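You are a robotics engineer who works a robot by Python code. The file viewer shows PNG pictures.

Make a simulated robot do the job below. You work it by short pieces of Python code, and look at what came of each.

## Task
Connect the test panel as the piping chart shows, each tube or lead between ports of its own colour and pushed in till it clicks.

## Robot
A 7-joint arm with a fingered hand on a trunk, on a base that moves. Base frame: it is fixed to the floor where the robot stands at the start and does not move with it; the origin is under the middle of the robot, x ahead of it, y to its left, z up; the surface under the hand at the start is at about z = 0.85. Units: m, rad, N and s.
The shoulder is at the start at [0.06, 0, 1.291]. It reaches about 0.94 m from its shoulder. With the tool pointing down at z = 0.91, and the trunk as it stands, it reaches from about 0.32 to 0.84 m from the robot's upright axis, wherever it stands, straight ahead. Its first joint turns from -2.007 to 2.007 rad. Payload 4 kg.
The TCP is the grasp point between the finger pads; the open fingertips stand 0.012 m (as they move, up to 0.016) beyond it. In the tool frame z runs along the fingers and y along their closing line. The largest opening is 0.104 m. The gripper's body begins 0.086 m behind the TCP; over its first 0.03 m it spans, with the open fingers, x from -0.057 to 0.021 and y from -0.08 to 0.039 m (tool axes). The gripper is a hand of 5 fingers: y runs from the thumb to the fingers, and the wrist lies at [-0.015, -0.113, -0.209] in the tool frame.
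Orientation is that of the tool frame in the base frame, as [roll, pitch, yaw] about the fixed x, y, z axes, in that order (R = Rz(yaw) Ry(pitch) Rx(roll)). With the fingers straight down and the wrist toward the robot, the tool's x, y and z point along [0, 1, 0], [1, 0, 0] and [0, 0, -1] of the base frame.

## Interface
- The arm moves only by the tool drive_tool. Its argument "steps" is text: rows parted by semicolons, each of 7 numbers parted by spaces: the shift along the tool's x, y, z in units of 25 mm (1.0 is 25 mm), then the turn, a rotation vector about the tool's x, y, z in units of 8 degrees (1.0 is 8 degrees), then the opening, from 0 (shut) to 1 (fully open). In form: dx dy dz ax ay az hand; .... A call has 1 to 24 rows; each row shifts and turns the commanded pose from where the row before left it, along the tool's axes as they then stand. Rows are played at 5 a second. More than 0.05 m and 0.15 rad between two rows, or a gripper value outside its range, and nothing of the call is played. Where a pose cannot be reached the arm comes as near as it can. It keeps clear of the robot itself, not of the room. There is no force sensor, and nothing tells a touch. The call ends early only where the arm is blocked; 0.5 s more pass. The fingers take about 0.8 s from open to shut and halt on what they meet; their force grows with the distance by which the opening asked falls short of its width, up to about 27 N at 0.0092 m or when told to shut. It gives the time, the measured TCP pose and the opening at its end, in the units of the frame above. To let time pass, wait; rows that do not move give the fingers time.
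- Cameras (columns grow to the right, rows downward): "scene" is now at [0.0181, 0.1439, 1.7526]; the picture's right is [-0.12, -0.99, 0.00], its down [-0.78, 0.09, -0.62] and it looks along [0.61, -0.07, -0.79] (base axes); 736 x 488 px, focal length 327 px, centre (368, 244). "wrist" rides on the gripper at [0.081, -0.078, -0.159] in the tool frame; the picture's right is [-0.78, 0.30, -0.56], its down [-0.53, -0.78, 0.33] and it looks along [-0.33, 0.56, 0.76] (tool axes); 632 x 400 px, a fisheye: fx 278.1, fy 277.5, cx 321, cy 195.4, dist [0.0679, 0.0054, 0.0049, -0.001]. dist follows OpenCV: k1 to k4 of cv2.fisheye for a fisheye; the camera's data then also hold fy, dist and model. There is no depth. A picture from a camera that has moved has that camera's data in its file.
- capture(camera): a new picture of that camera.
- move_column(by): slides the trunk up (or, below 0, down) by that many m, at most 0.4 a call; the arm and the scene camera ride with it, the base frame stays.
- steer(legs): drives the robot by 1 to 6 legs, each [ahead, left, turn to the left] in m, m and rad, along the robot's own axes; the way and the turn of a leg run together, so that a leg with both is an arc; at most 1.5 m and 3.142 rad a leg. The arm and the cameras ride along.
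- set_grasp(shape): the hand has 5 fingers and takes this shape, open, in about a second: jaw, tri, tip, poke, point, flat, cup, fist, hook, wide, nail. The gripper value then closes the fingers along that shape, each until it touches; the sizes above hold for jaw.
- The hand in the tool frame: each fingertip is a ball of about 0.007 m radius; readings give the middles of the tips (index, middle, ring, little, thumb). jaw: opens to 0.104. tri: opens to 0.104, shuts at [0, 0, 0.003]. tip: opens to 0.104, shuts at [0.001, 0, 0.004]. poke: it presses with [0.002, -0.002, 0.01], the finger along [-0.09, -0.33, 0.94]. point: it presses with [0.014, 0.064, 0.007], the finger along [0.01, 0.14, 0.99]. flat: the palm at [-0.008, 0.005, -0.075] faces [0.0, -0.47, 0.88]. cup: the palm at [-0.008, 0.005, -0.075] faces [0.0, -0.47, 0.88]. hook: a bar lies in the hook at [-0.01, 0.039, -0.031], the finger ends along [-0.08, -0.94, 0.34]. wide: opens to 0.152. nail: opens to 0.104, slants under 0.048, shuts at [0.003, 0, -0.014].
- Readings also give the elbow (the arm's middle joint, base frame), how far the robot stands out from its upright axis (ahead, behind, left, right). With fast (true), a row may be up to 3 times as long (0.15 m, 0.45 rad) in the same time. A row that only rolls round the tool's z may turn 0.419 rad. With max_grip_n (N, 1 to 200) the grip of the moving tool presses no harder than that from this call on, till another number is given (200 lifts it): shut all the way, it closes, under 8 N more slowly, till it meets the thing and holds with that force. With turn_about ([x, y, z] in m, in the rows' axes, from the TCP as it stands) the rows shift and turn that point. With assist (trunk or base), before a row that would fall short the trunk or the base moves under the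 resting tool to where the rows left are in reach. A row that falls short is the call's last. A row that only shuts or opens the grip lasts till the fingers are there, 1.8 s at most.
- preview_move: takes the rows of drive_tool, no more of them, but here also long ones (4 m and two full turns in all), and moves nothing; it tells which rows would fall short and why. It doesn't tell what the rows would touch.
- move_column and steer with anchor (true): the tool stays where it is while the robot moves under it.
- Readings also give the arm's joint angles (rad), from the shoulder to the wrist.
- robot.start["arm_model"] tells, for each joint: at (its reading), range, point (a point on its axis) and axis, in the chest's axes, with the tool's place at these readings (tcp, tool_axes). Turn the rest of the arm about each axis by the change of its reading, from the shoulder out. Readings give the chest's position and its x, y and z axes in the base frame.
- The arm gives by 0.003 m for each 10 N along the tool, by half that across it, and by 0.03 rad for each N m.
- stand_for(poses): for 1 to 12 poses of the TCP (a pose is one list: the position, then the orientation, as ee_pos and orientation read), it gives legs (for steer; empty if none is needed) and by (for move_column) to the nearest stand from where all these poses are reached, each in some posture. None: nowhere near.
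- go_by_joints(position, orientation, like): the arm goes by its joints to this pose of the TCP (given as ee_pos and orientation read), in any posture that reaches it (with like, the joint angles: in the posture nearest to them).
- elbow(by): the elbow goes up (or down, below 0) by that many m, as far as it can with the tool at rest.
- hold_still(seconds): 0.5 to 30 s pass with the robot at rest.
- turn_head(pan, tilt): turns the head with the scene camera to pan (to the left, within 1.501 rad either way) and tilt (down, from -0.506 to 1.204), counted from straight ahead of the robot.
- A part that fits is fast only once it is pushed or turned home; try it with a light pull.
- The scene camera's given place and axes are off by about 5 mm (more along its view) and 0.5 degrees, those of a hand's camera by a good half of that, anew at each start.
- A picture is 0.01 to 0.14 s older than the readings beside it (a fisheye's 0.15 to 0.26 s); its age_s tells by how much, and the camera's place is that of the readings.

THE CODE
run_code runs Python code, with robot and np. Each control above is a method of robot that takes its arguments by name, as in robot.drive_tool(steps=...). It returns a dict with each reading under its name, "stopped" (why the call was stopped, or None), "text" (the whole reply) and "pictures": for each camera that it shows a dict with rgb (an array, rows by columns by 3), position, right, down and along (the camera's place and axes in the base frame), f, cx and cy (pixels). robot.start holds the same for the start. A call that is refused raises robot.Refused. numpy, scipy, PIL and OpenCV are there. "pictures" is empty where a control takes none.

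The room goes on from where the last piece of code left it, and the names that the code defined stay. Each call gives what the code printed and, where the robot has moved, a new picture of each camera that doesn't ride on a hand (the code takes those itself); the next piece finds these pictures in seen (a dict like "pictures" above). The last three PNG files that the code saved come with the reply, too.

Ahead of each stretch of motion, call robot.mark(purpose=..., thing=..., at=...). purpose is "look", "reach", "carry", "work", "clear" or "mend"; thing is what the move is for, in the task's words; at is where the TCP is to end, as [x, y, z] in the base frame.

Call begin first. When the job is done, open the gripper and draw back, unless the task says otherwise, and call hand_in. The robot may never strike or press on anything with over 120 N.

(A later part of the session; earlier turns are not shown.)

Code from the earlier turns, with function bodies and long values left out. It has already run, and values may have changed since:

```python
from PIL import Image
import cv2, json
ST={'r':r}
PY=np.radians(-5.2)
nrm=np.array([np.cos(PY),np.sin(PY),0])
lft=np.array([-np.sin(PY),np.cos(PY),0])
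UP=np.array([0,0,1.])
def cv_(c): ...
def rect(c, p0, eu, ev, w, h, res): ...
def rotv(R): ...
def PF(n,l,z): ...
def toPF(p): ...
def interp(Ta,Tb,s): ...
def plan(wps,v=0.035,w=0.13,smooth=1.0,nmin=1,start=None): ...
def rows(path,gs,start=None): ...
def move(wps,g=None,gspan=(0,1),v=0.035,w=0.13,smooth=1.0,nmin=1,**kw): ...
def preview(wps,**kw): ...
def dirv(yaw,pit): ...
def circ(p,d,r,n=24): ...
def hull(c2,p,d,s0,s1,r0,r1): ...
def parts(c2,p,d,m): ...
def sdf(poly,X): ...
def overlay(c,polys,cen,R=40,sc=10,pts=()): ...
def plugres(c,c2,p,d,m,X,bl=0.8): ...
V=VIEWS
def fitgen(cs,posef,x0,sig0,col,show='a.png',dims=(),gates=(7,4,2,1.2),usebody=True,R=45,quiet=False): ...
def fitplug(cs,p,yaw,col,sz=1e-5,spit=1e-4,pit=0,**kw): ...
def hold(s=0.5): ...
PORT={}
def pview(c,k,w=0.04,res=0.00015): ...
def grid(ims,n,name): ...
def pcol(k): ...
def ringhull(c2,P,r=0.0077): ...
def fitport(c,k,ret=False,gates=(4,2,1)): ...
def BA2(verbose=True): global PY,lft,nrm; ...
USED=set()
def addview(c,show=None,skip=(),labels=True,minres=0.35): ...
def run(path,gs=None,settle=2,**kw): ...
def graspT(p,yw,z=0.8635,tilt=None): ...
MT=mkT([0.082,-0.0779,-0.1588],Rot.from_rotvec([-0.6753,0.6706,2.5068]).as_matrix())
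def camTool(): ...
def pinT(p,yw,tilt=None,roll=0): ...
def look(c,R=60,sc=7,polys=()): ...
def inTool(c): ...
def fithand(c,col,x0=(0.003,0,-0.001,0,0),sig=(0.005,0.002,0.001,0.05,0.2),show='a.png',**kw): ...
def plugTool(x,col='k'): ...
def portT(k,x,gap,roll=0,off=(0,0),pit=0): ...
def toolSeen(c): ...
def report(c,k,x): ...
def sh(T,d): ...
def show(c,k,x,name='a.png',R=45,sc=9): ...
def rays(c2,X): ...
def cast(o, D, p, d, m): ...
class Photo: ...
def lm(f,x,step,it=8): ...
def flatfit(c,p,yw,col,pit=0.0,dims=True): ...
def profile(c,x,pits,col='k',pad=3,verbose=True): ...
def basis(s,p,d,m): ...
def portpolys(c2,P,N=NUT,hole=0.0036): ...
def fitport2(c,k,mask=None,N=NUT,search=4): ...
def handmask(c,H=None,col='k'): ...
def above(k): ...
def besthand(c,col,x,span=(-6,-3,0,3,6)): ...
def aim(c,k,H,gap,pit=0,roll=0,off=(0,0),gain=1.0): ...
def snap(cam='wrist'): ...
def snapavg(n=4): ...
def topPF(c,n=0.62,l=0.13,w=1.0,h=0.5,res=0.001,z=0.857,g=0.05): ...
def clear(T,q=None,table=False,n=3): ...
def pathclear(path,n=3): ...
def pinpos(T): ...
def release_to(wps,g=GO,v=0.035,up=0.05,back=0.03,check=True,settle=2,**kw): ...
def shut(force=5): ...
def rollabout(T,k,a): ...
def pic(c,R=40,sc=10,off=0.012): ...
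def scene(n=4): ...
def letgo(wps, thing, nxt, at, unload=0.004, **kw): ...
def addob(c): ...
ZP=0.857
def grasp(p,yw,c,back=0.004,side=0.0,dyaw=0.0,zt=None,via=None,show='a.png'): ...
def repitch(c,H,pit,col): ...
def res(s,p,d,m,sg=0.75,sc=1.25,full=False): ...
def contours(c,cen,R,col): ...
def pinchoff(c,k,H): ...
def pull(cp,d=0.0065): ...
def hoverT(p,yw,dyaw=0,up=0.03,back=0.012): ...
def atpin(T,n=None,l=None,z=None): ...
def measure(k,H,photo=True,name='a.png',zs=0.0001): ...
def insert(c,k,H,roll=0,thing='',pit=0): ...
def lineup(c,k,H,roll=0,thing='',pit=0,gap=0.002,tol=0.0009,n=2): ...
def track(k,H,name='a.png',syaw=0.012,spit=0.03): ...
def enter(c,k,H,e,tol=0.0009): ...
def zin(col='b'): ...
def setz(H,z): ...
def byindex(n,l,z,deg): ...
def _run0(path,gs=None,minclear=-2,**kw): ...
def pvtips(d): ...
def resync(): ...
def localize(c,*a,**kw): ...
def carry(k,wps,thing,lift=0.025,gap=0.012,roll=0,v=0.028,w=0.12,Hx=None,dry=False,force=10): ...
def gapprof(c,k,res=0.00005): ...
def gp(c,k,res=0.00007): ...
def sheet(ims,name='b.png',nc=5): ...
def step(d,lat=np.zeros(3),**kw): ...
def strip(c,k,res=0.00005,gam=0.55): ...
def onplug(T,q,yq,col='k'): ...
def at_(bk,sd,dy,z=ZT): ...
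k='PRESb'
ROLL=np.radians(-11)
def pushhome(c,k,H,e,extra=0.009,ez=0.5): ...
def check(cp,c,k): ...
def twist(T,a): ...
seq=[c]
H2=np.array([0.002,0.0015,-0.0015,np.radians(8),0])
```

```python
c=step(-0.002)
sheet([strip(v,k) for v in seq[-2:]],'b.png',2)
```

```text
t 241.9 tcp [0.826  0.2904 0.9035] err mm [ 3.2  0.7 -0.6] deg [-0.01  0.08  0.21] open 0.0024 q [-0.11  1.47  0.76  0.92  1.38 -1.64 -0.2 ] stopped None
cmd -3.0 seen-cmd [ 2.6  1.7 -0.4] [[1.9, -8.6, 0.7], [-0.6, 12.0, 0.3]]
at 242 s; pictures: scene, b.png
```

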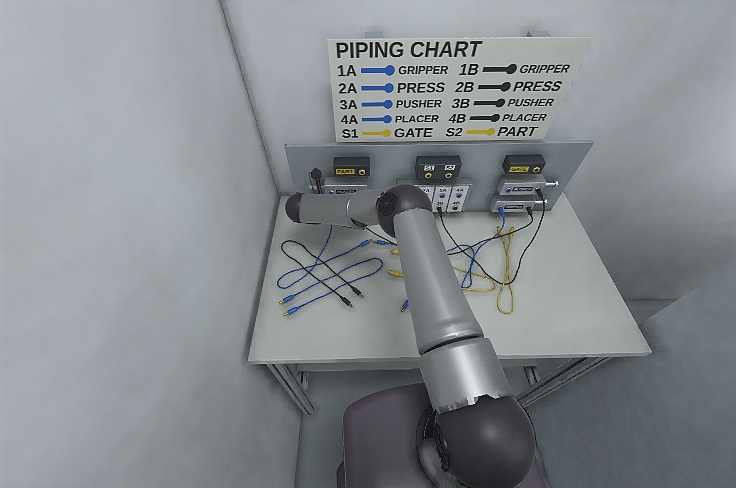

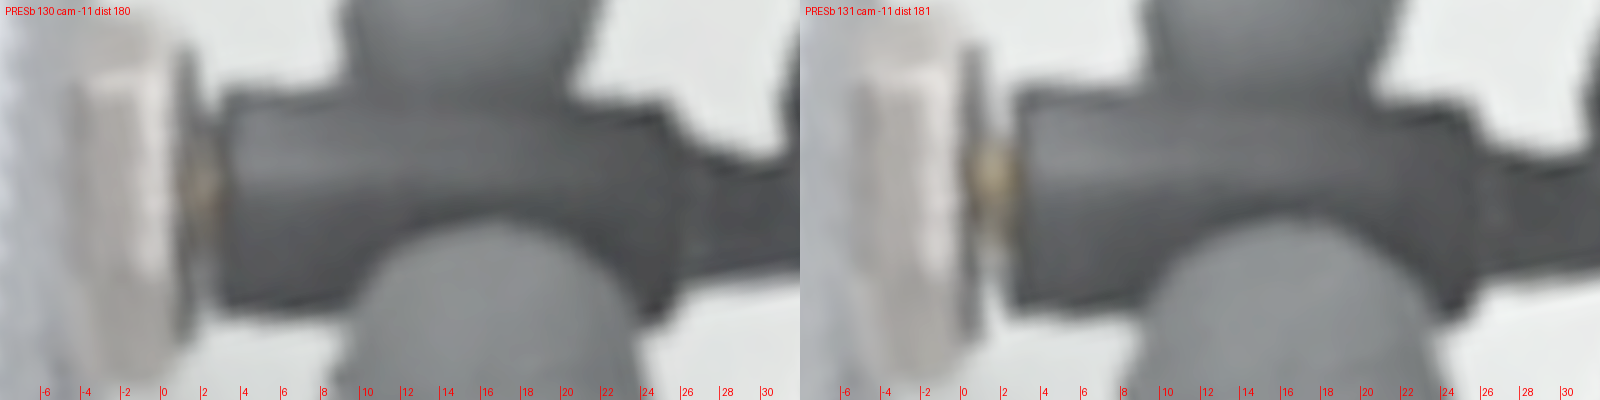

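```python
c=step(0.005)
sheet([strip(v,k) for v in seq[-2:]],'b.png',2)
```

```text
t 243.3 tcp [0.8262 0.2904 0.9045] err mm [-1.5  1.1  0.4] deg [-0.01  0.08  0.1 ] open 0.0035 q [-0.12  1.48  0.76  0.9   1.38 -1.64 -0.22] stopped None
cmd 2.0 seen-cmd [-2.6  1.7 -0.2] [[1.9, -8.6, 0.7], [-3.7, 11.4, -0.6]]
at 243 s; pictures: scene, b.png
```

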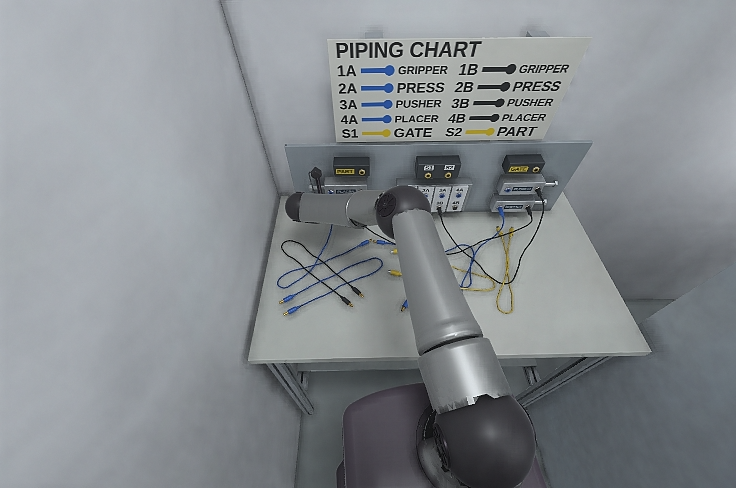

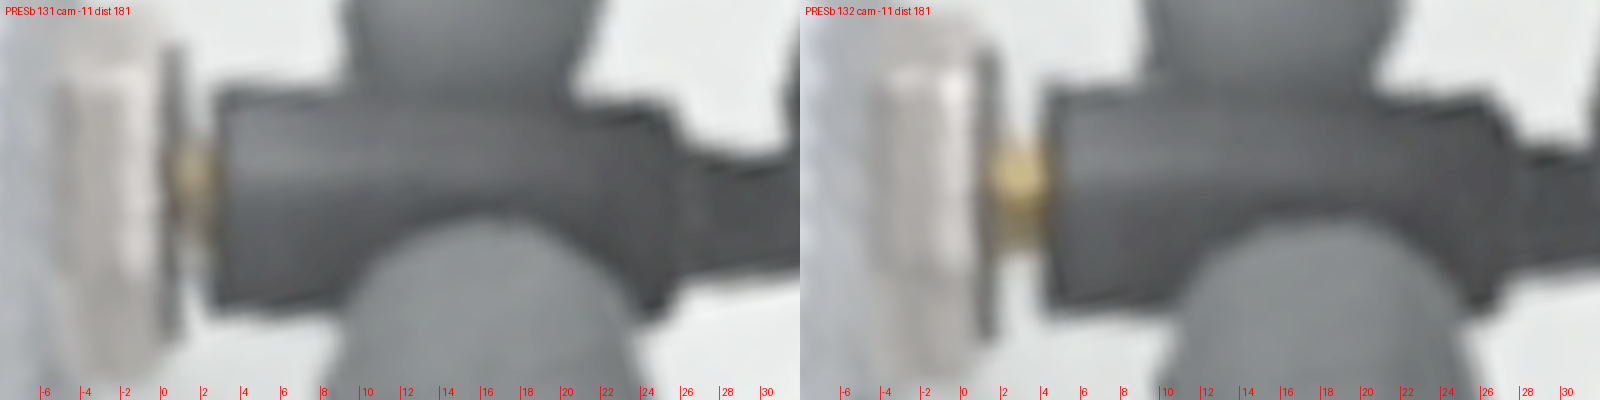

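```python
move([sh(ST['cmd'],0.005*nrm+0.0012*lft),sh(ST['cmd'],0.0115*nrm+0.0024*lft)],v=0.004,smooth=0.3);c=snapavg();localize(c,H2,'k',only=[k],verbose=False);seq.append(c)
print('seen-cmd',np.round(toPF(toolSeen(c)[:3,3]-ST['cmd'][:3,3])*1e3,1))
c=step(-0.0115,-0.002*lft)
sheet([strip(v,k) for v in seq[-2:]]+[strip(v,'PRESa') for v in seq[-2:]],'b.png',2)
```

```text
t 244.8 tcp [0.8327 0.2915 0.9034] err mm [-6.7  0.8 -0.7] deg [ 0.03  0.08 -0.16] open 0.0027 q [-0.14  1.49  0.76  0.84  1.39 -1.63 -0.25] stopped None
seen-cmd [-6.8  0.4 -0.3]
t 246.1 tcp [0.8287 0.291  0.9049] err mm [0.9 1.3 0.8] deg [0.03 0.08 0.01] open 0.0019 q [-0.12  1.48  0.76  0.89  1.38 -1.63 -0.22] stopped None
cmd 2.0 seen-cmd [-1.   3.1 -0. ] [[1.8, -9.0, 0.1], [-4.4, 10.2, 0.0]]
at 246 s; pictures: scene, b.png
```

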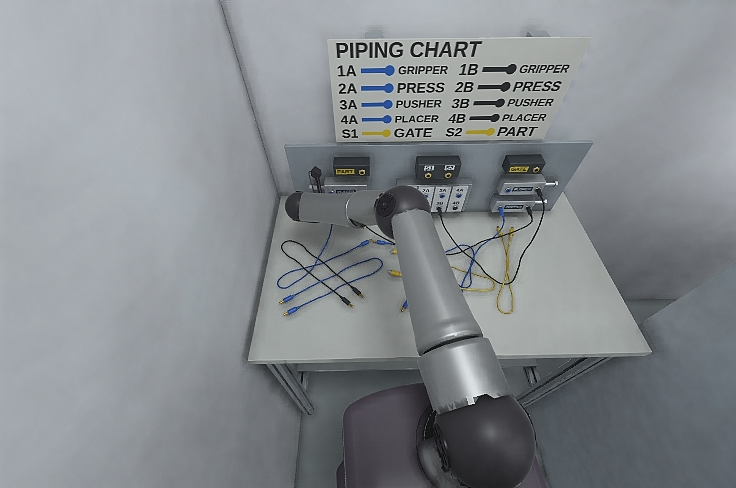

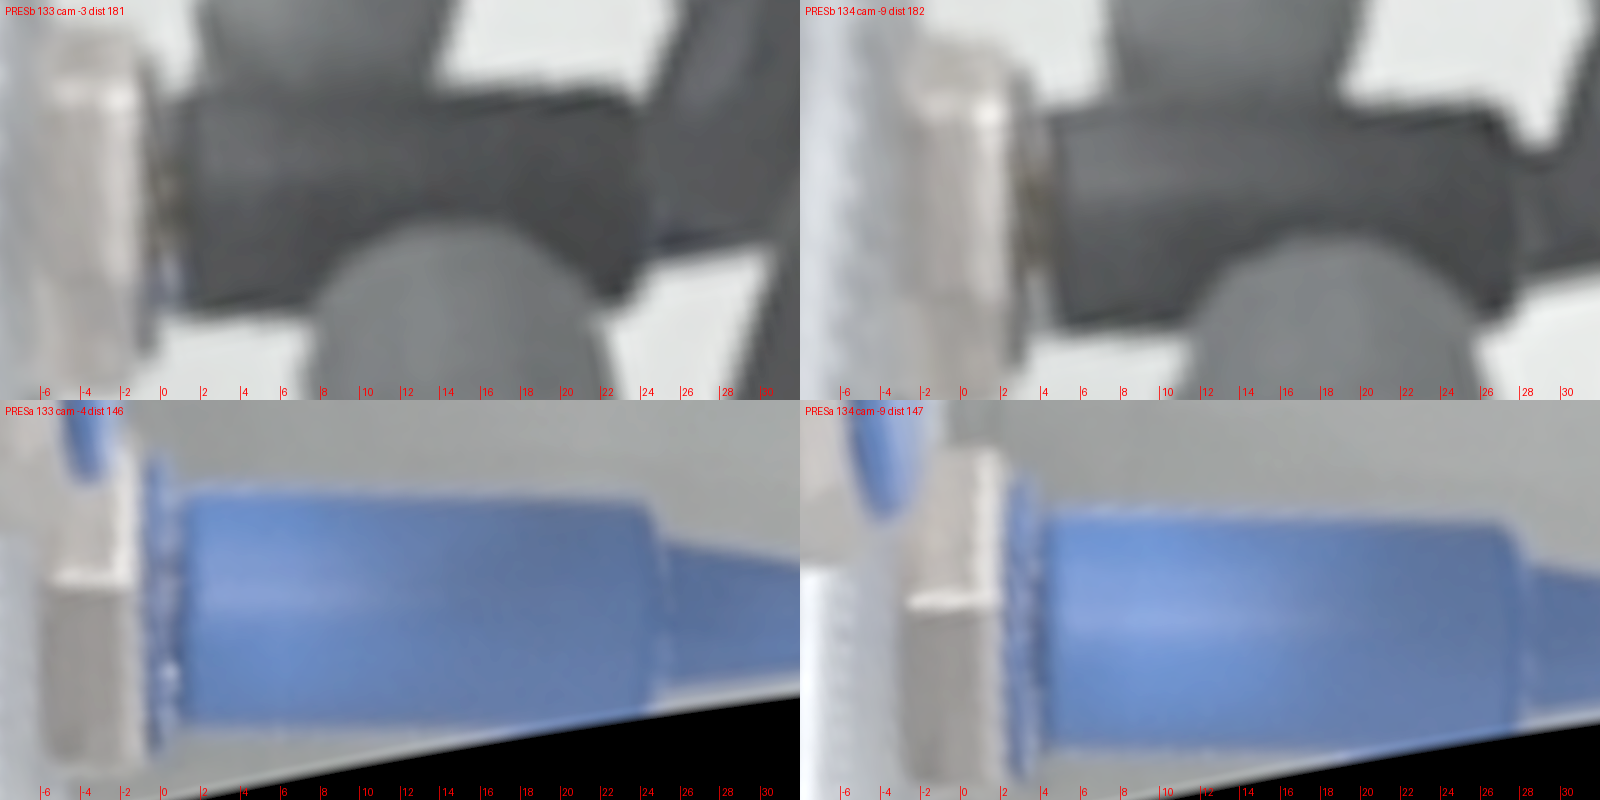

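```python
def prof(c,k,res=0.00005):
    c2=cv_(c);v=c2['position']-PORT[k];s=np.cross(v,nrm);s/=np.linalg.norm(s)
    a=rect(c,PORT[k]-0.001*nrm,-nrm,s,0.02,0.03,res).astype(float).mean(2)
    # lateral centre from the body's edges a little behind its front
    xs=(np.arange(a.shape[1])+.5)*res*1000-9;ys=(np.arange(a.shape[0])+.5)*res*1000-15
    return a,xs,ys
import matplotlib
matplotlib.use('Agg')
import matplotlib.pyplot as plt
fig,ax=plt.subplots(1,2,figsize=(16,7))
for i,k_ in [(127,k),(128,k),(129,k),(130,k),(131,k),(133,k),(134,k)]:
    a,xs,ys=prof(V[i],k_)
    # pin glint row and ring column
    col=a[:,(xs>4)&(xs<6)].mean(1) if i!=134 else a[:,(xs>6)&(xs<8)].mean(1)
    dk=np.where((col<70)&(np.abs(ys)<9))[0];y1=ys[dk.max()]
    lo=a[(ys>y1-2.2)&(ys<y1-0.8)].mean(0);rg=a[(ys>y1+0.7)&(ys<y1+1.4)].mean(0)
    m=(xs>-2.5)&(xs<4);x0=xs[m][np.argmin(rg[m])]
    ax[0].plot(xs-x0,lo,label=str(i));ax[1].plot(xs-x0,rg,label=str(i))
for a_ in ax:a_.set_xlim(-3,5);a_.legend();a_.grid()
fig.savefig('a.png')
```

```text
Traceback (most recent call last):
  File "code151", line 7, in <module>
    import matplotlib
ModuleNotFoundError: No module named 'matplotlib'
at 246 s; pictures: none, as the robot has not moved
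```

```python
def gapnum(c,k,x_hint=None):
    a,xs,ys=prof(c,k);out=[]
    best=None
    for x1 in np.arange(2,8,1.):
        col=a[:,(xs>x1)&(xs<x1+1.5)].mean(1);g=np.gradient(cv2.GaussianBlur(col[:,None],(0,0),4)[:,0])
        j=np.argmax(np.where((ys>2.5)&(ys<10),g,-9))
        if best is None or g[j]>best[0]:best=(g[j],ys[j])
    y1=best[1]
    rg=a[(ys>y1+0.6)&(ys<y1+1.3)].mean(0);m=(xs>-3)&(xs<4.5);j=np.where(m)[0][np.argmin(rg[m])];w=np.maximum(0,np.sort(rg[j-14:j+15])[18]-rg[j-14:j+15]);x0=(xs[j-14:j+15]*w).sum()/w.sum()
    lo=a[(ys>y1-2.3)&(ys<y1-0.9)].mean(0)
    bg=a[(ys>y1+1.5)&(ys<y1+3)][:,(xs>x0+1.5)&(xs<x0+4)].mean();body=lo[(xs>x0+3.5)&(xs<x0+5)].mean()
    mm=(xs>x0-0.1)&(xs<x0+3.5);return round(x0,2),round(y1,2),round(float(((lo[mm]-body)/(bg-body)).sum()*0.05),2)
for i in (123,124,125,126,127,128,129,130,131,132,133,134):print(i,gapnum(V[i],k))
for i,k_ in [(84,'2B'),(85,'2B'),(84,'1B'),(85,'1B'),(93,'PRESa'),(94,'PRESa'),(108,'PRESa'),(109,'PRESa'),(133,'PRESa'),(134,'PRESa'),(128,'PRESa')]:print(i,k_,gapnum(V[i],k_))
```

```text
123 (np.float64(0.15), np.float64(5.73), 2.04)
124 (np.float64(1.88), np.float64(5.93), 1.97)
125 (np.float64(1.38), np.float64(5.62), 1.94)
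126 (np.float64(-1.2), np.float64(5.73), 1.79)
127 (np.float64(-0.05), np.float64(5.98), 0.53)
128 (np.float64(-0.24), np.float64(6.53), 0.34)
129 (np.float64(0.41), np.float64(5.53), 0.46)
130 (np.float64(0.98), np.float64(6.18), 0.41)
131 (np.float64(0.28), np.float64(6.03), 0.88)
132 (np.float64(1.23), np.float64(5.98), 1.84)
133 (np.float64(-0.77), np.float64(6.07), 0.47)
134 (np.float64(2.73), np.float64(6.93), 0.55)
84 2B (np.float64(2.22), np.float64(2.53), -0.47)
85 2B (np.float64(-0.36), np.float64(5.53), -3.39)
84 1B (np.float64(-0.18), np.float64(6.43), -0.01)
85 1B (np.float64(-0.03), np.float64(6.03), -0.03)
93 PRESa (np.float64(2.19), np.float64(3.83), 1.01)
94 PRESa (np.float64(0.64), np.float64(5.88), 1.54)
108 PRESa (np.float64(1.47), np.float64(5.93), 0.41)
109 PRESa (np.float64(0.39), np.float64(8.53), 0.51)
133 PRESa (np.float64(-0.23), np.float64(6.38), -1.16)
134 PRESa (np.float64(2.83), np.float64(7.38), -1.61)
128 PRESa (np.float64(0.0), np.float64(6.63), -1.85)
at 246 s; pictures: none, as the robot has not moved
```

```python
Hn=np.array([0.0055,0.0012,-0.0004,np.radians(12),np.radians(-2.5)])
bias=PF(-0.0008,0.0018,0.0)
Tn_=sh(portT(k,Hn,-0.0122,roll=ROLL),-bias);print(clear(Tn_),toPF((Tn_@MT)[:3,3]),toPF(Tn_[:3,3]-ST['cmd'][:3,3])*1e3,np.degrees(rotv(Tn_[:3,:3]@ST['cmd'][:3,:3].T)))
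path=[ST['cmd']]*2;path+=plan([Tn_],v=0.004,w=0.07)
run(path,[0.1,0.18]+[0.19]*(len(path)-2));c=snapavg();H2=Hn.copy();localize(c,Hn,'k',only=[k]);seq.append(c)
print('seen-cmd',np.round(toPF(toolSeen(c)[:3,3]-ST['cmd'][:3,3])*1e3,1));print('pinch rel axis',toPF(pinpos(toolSeen(c))-PORT[k])*1e3)
sheet([strip(c,k),strip(c,'PRESa')],'b.png',2);pic(c).save('a.png')
```

```text
[(10, 'PRES', 'tIP'), (20, 'PART', 'cam'), (23, 'plugPRESa', 'tMCP')] [0.798  0.4698 1.0633] [-2.0402 -0.5332 -1.3526] [ 0.6813 -3.6235 -4.374 ]
t 248.1 tcp [0.8244 0.2903 0.9022] err mm [-1.3  1.  -0.5] deg [-0.19  0.07  0.21] open 0.0194 q [-0.14  1.5   0.76  0.87  1.39 -1.66 -0.13] stopped None
loc [ 0.5  0.1  1.  -2.1  1.5 -0.5] {'PRESb': [0.0, 0.0]}
seen-cmd [-1.4  1.8 -0.1]
pinch rel axis [-18.4116   0.075    0.0439]
at 248 s; pictures: scene, b.png, a.png
```

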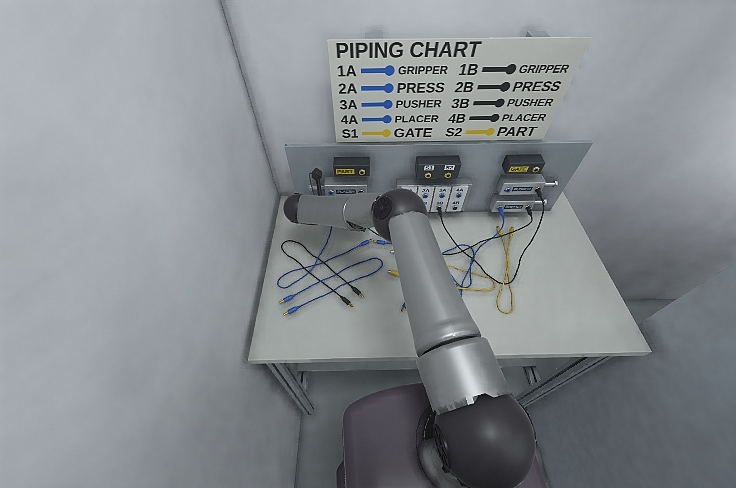

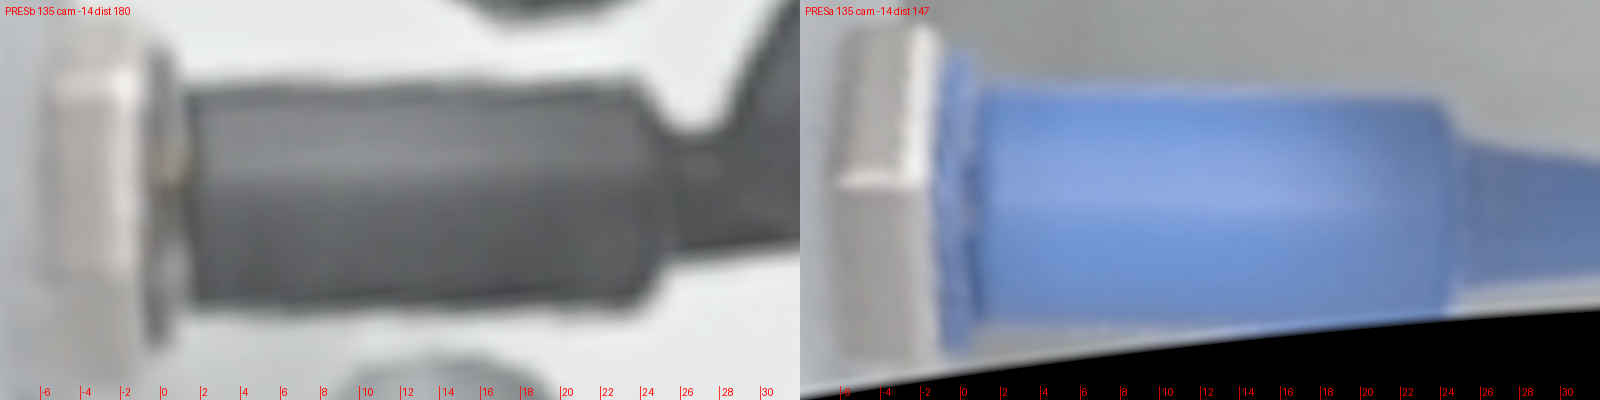

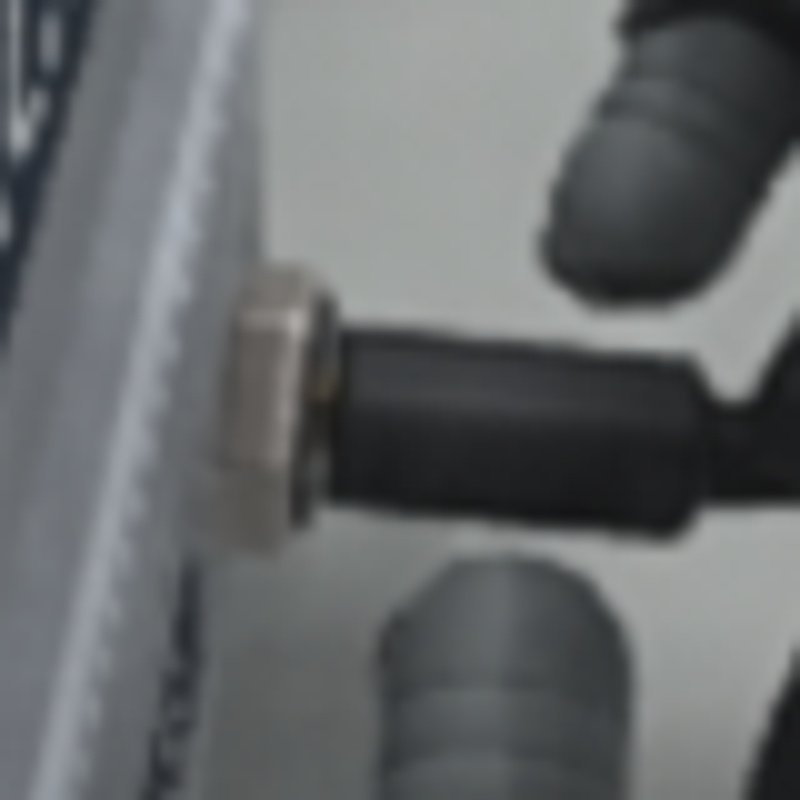

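```python
shut(200);T00=ST['cmd'].copy();c=snapavg();localize(c,Hn,'k',only=[k],verbose=False);seq.append(c);print('seen-cmd',np.round(toPF(toolSeen(c)[:3,3]-ST['cmd'][:3,3])*1e3,1))
c=step(0.011,0.0005*lft)
sheet([strip(v,k) for v in seq[-2:]],'b.png',2)
```

```text
t 250.4 tcp [0.8243 0.2905 0.9019] err mm [-1.4  1.2 -0.8] deg [-0.26  0.25  0.43] open 0.0046 q [-0.14  1.49  0.76  0.87  1.39 -1.66 -0.13] stopped None
[0.004, 0.0075, -0.0141] [0.0022, -0.0114, -0.0144]
seen-cmd [-1.4  2.1 -0.4]
t 251.7 tcp [0.829  0.29   0.9012] err mm [-7.7  1.1 -1.5] deg [-0.28  0.08  0.14] open 0.0053 q [-0.15  1.51  0.76  0.82  1.39 -1.66 -0.16] stopped None
cmd 11.0 seen-cmd [-7.8  4.  -3.1] [[1.3, -8.9, 0.7], [-2.7, 10.3, 0.1]]
at 252 s; pictures: scene, b.png
```

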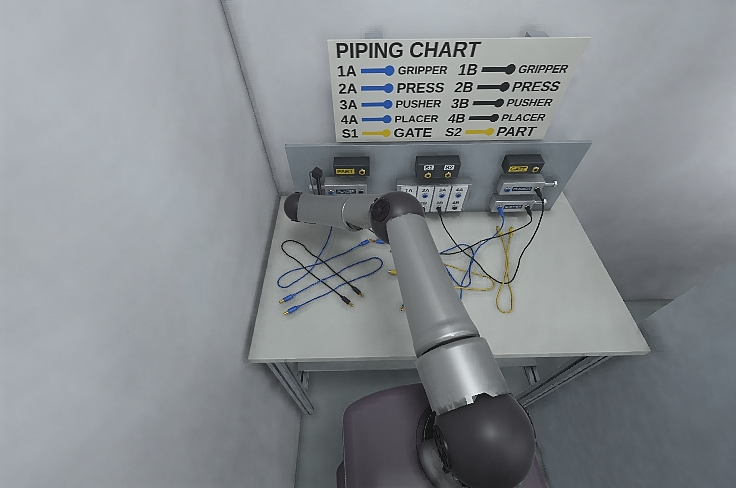

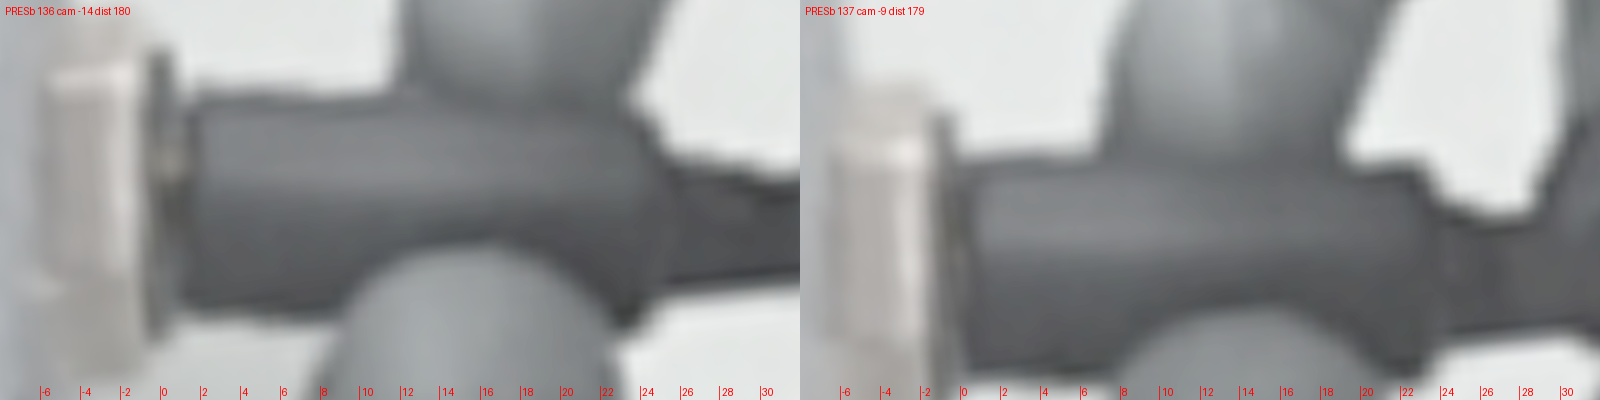

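```python
import time
c=step(-0.0155,-0.0005*lft);time.sleep(2);c=snapavg();localize(c,Hn,'k',only=[k],verbose=False);seq.append(c)
sheet([strip(v,k) for v in seq[-2:]],'b.png',2)
```

```text
t 253.2 tcp [0.8238 0.2883 0.9018] err mm [ 2.6 -1.4 -0.9] deg [-0.3  -0.03  0.26] open 0.0024 q [-0.13  1.49  0.76  0.89  1.39 -1.66 -0.12] stopped None
cmd -4.5 seen-cmd [ 3.2  0.2 -1. ] [[1.9, -7.2, 0.7], [-1.0, 11.9, -0.5]]
at 253 s; pictures: scene, b.png
```

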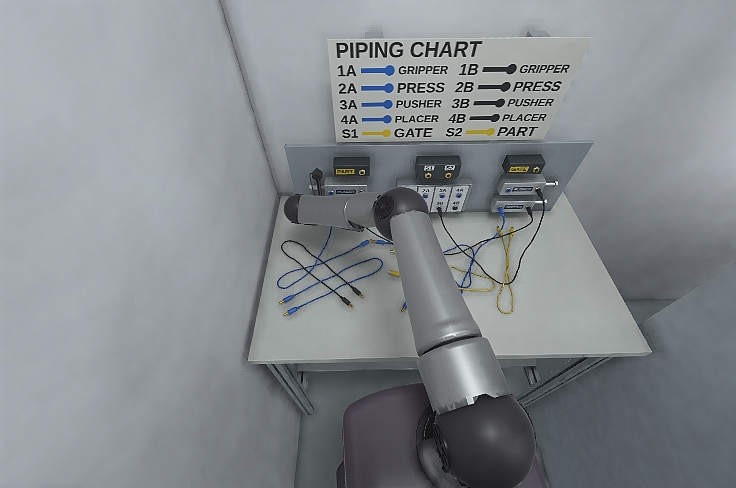

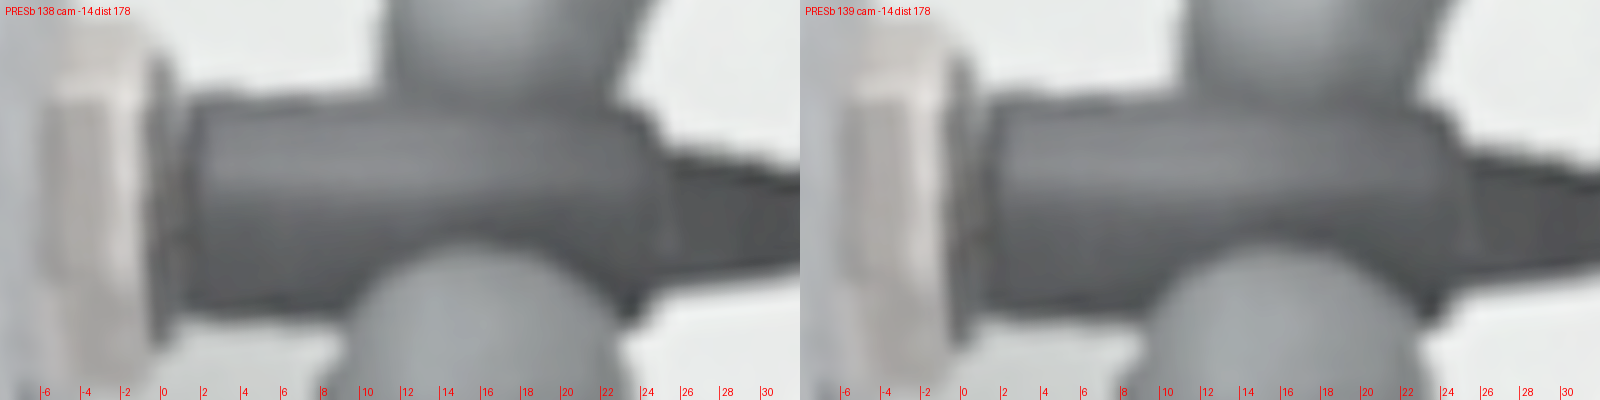

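```python
c=step(0.0,-0.0025*lft);time.sleep(2);c=snapavg();localize(c,Hn,'k',only=[k],verbose=False);seq.append(c)
sheet([strip(v,k) for v in seq[-3:]],'b.png',2)
```

```text
t 253.9 tcp [0.8231 0.2884 0.9033] err mm [2.1 1.2 0.6] deg [-0.27  0.19  0.32] open 0.0019 q [-0.12  1.48  0.76  0.9   1.39 -1.66 -0.12] stopped None
cmd -4.5 seen-cmd [ 1.   2.2 -0. ] [[2.5, -7.9, 0.5], [-1.0, 11.9, -0.5]]
at 254 s; pictures: scene, b.png
```

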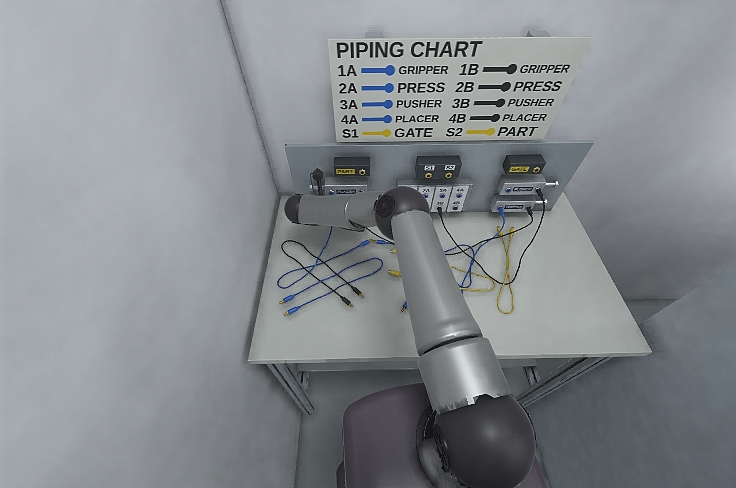

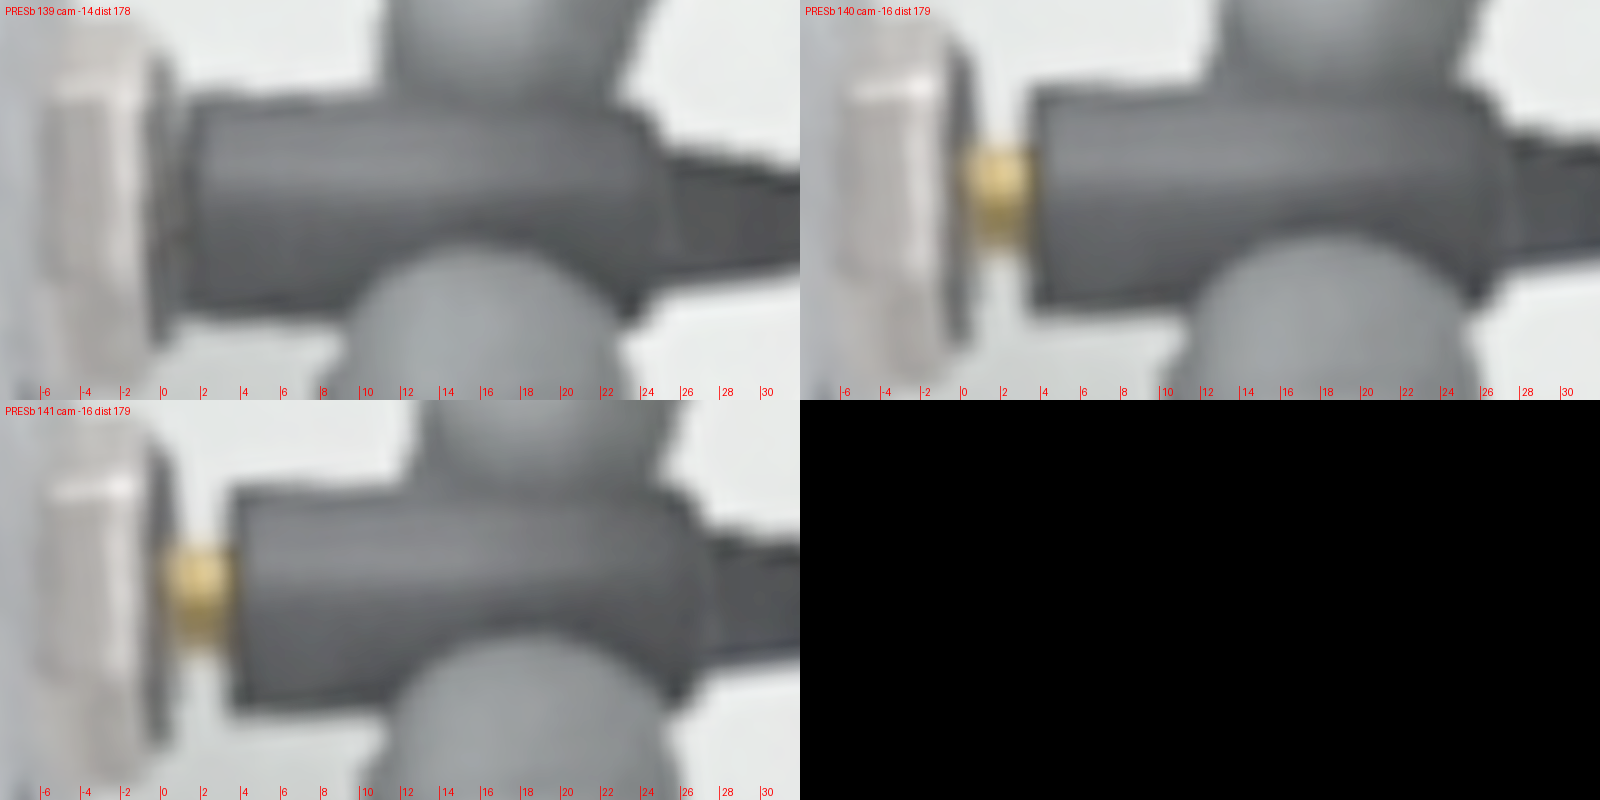

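```python
move([sh(T00,0.0*nrm),sh(T00,0.0115*nrm+0.0006*lft)],v=0.004,smooth=0.3);c=snapavg();localize(c,H2,'k',only=[k],verbose=False);seq.append(c)
print('seen-cmd',np.round(toPF(toolSeen(c)[:3,3]-ST['cmd'][:3,3])*1e3,1))
sheet([strip(v,k) for v in seq[-1:]],'b.png',2)
```

```text
t 255.6 tcp [0.8294 0.2879 0.9037] err mm [-7.8 -1.   1. ] deg [-0.36  0.21 -0.09] open 0.004 q [-0.15  1.51  0.76  0.82  1.39 -1.66 -0.16] stopped None
seen-cmd [-9.4 -1.1  0.7]
at 256 s; pictures: scene, b.png
```

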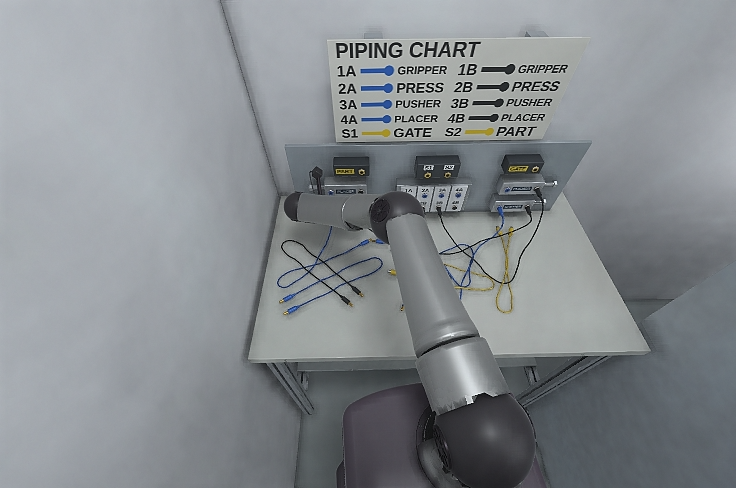

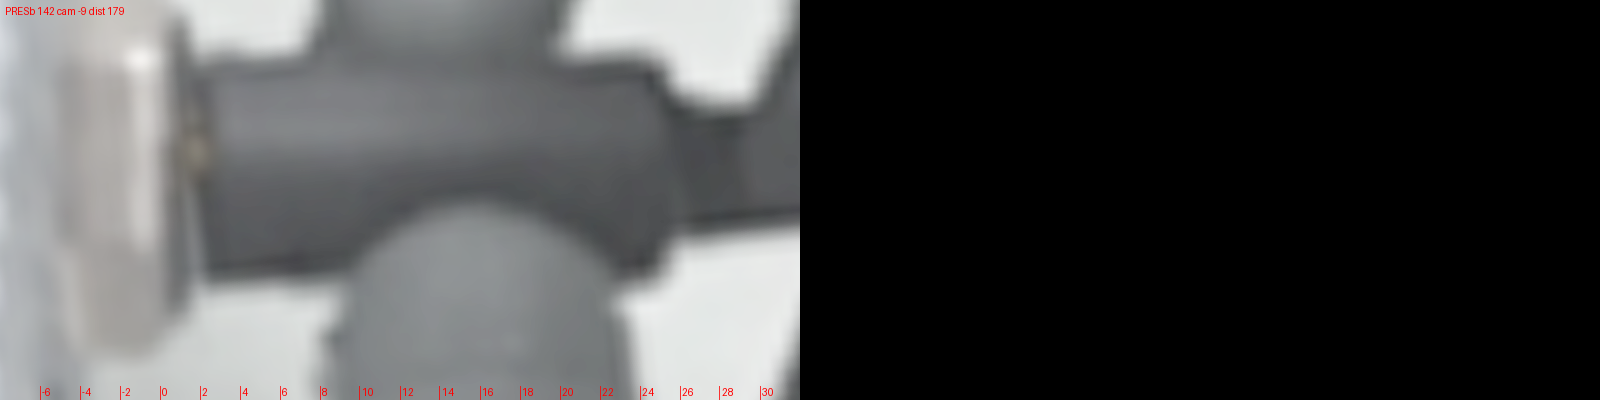

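```python
T1=sh(ST['cmd'],0.0017*lft+0.0005*nrm)
run([T1,T1]+plan([sh(T00,-0.0012*nrm-0.0005*lft)],v=0.005,start=T1));c=snapavg();localize(c,H2,'k',only=[k],verbose=False);seq.append(c)
print('seen-cmd',np.round(toPF(toolSeen(c)[:3,3]-ST['cmd'][:3,3])*1e3,1))
sheet([strip(c,k),strip(c,'PRESa')],'b.png',2)
sc_=scene();topPF(sc_,n=0.63,l=0.14,w=1.02,h=0.54,res=0.00065).save('a.png')
```

```text
t 257.5 tcp [0.8253 0.2882 0.9043] err mm [ 0.8 -0.7  1.6] deg [-0.25  0.02  0.23] open 0.0016 q [-0.13  1.49  0.76  0.88  1.39 -1.66 -0.13] stopped None
seen-cmd [1.2 1.  1. ]
at 258 s; pictures: scene, b.png, a.png
```

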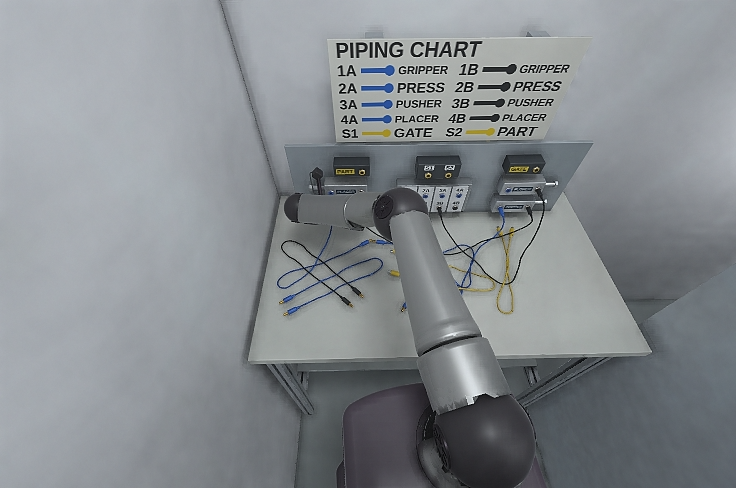

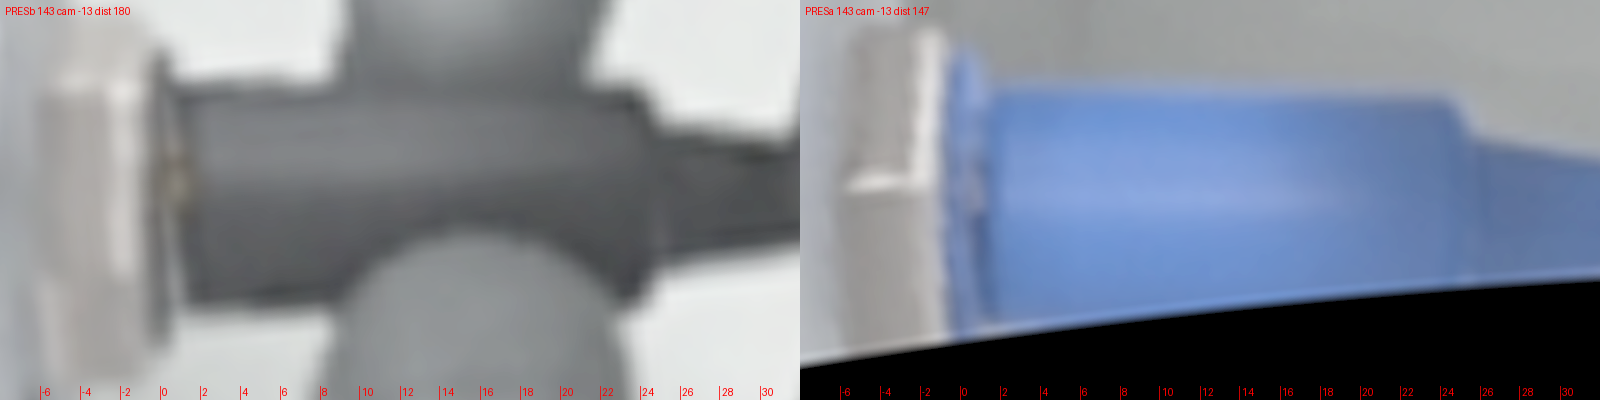

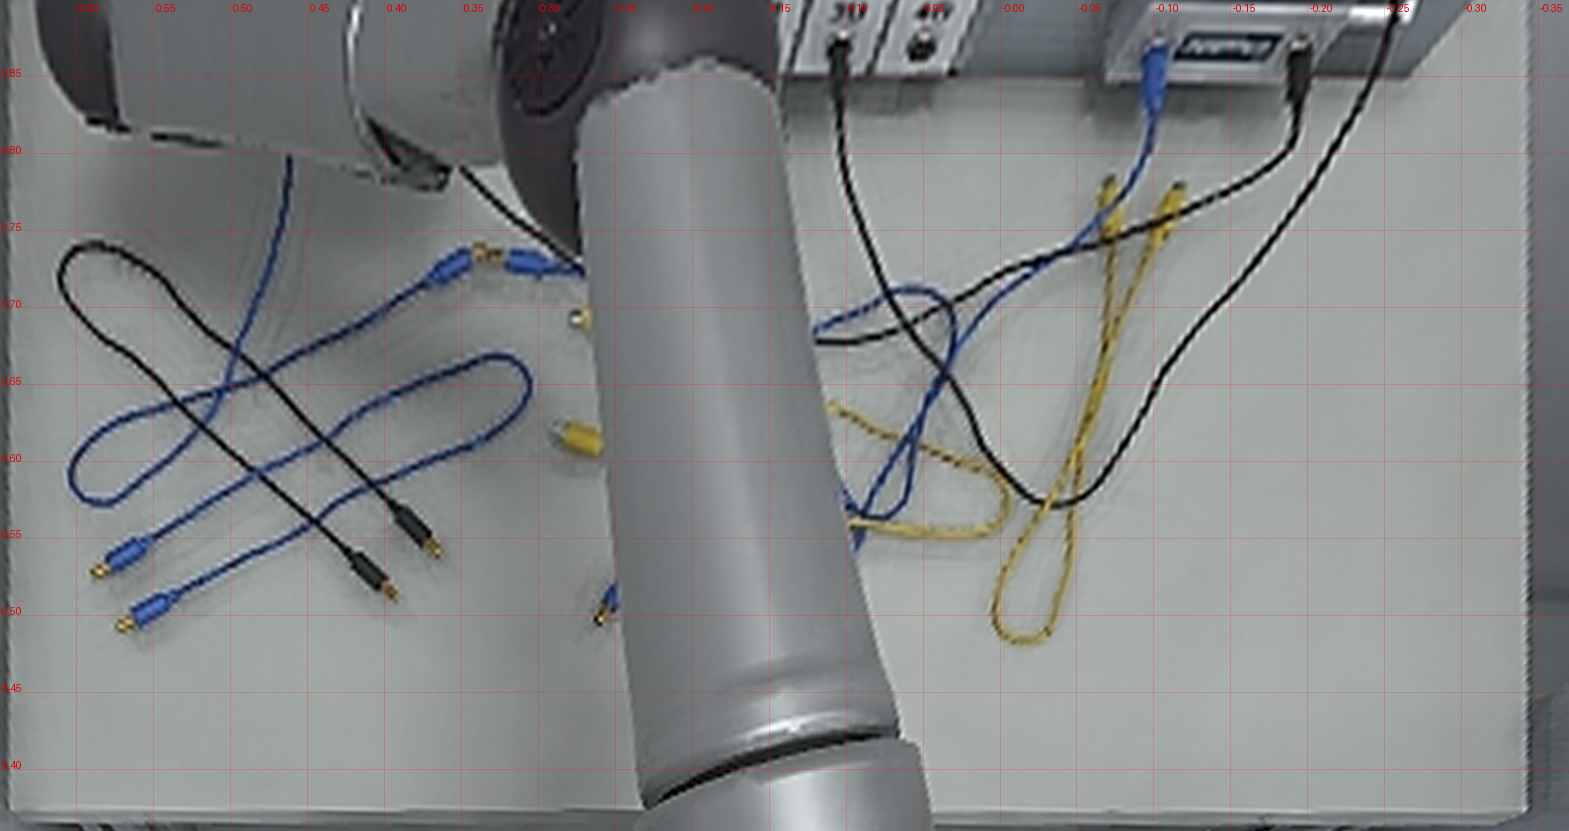

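```python
USED.add('PRESb')
p=PF(0.73,0.31,ZP);yw=PY+np.radians(80)
Th=pinT(PF(0.715,0.30,0.965),yw-np.radians(8));Tb=sh(ST['cmd'],-0.04*nrm+0.04*UP)
W=[atpin(interp(Tb,Th,0.35),0.725,0.34,0.975),Th]
letgo(W,'black tube at PRESS','blue tube from GRIPPER, for 1A',pinT(p,yw)[:3,3],up=0.04,back=0.04,unload=0.002)
c=snapavg(3);localize(c)
Image.fromarray(c['rgb']).resize((1264,800),Image.LANCZOS).save('b.png')
sc_=scene();topPF(sc_,n=0.65,l=0.1,w=0.7,h=0.45,res=0.00045).save('a.png')
```

```text
clear [(19, 'PRES', 'tIP', 0), (20, 'plugPRESb', 'tIP', 0), (24, 'PART', 'cam', 0)] 15
t 258.8 tcp [0.825  0.2899 0.9043] err mm [-1.4  1.2  1.6] deg [-0.23  0.13  0.23] open 0.0222 q [-0.13  1.49  0.76  0.87  1.4  -1.66 -0.13] stopped None
t 263.1 tcp [0.7387 0.2437 0.9506] err mm [-1.9  1.6 -1.3] deg [0.06 0.22 0.21] open 0.0233 q [ 0.67  1.    0.78  1.87  0.59 -0.38 -0.48] stopped None
loc [ 0.8  2.  -0.8 -1.   2.  -1.3] {'S1': [0.1, -0.0], 'PLACa': [-0.3, 0.1], 'PLACb': [0.7, -0.0]}
at 263 s; pictures: scene, b.png, a.png
```

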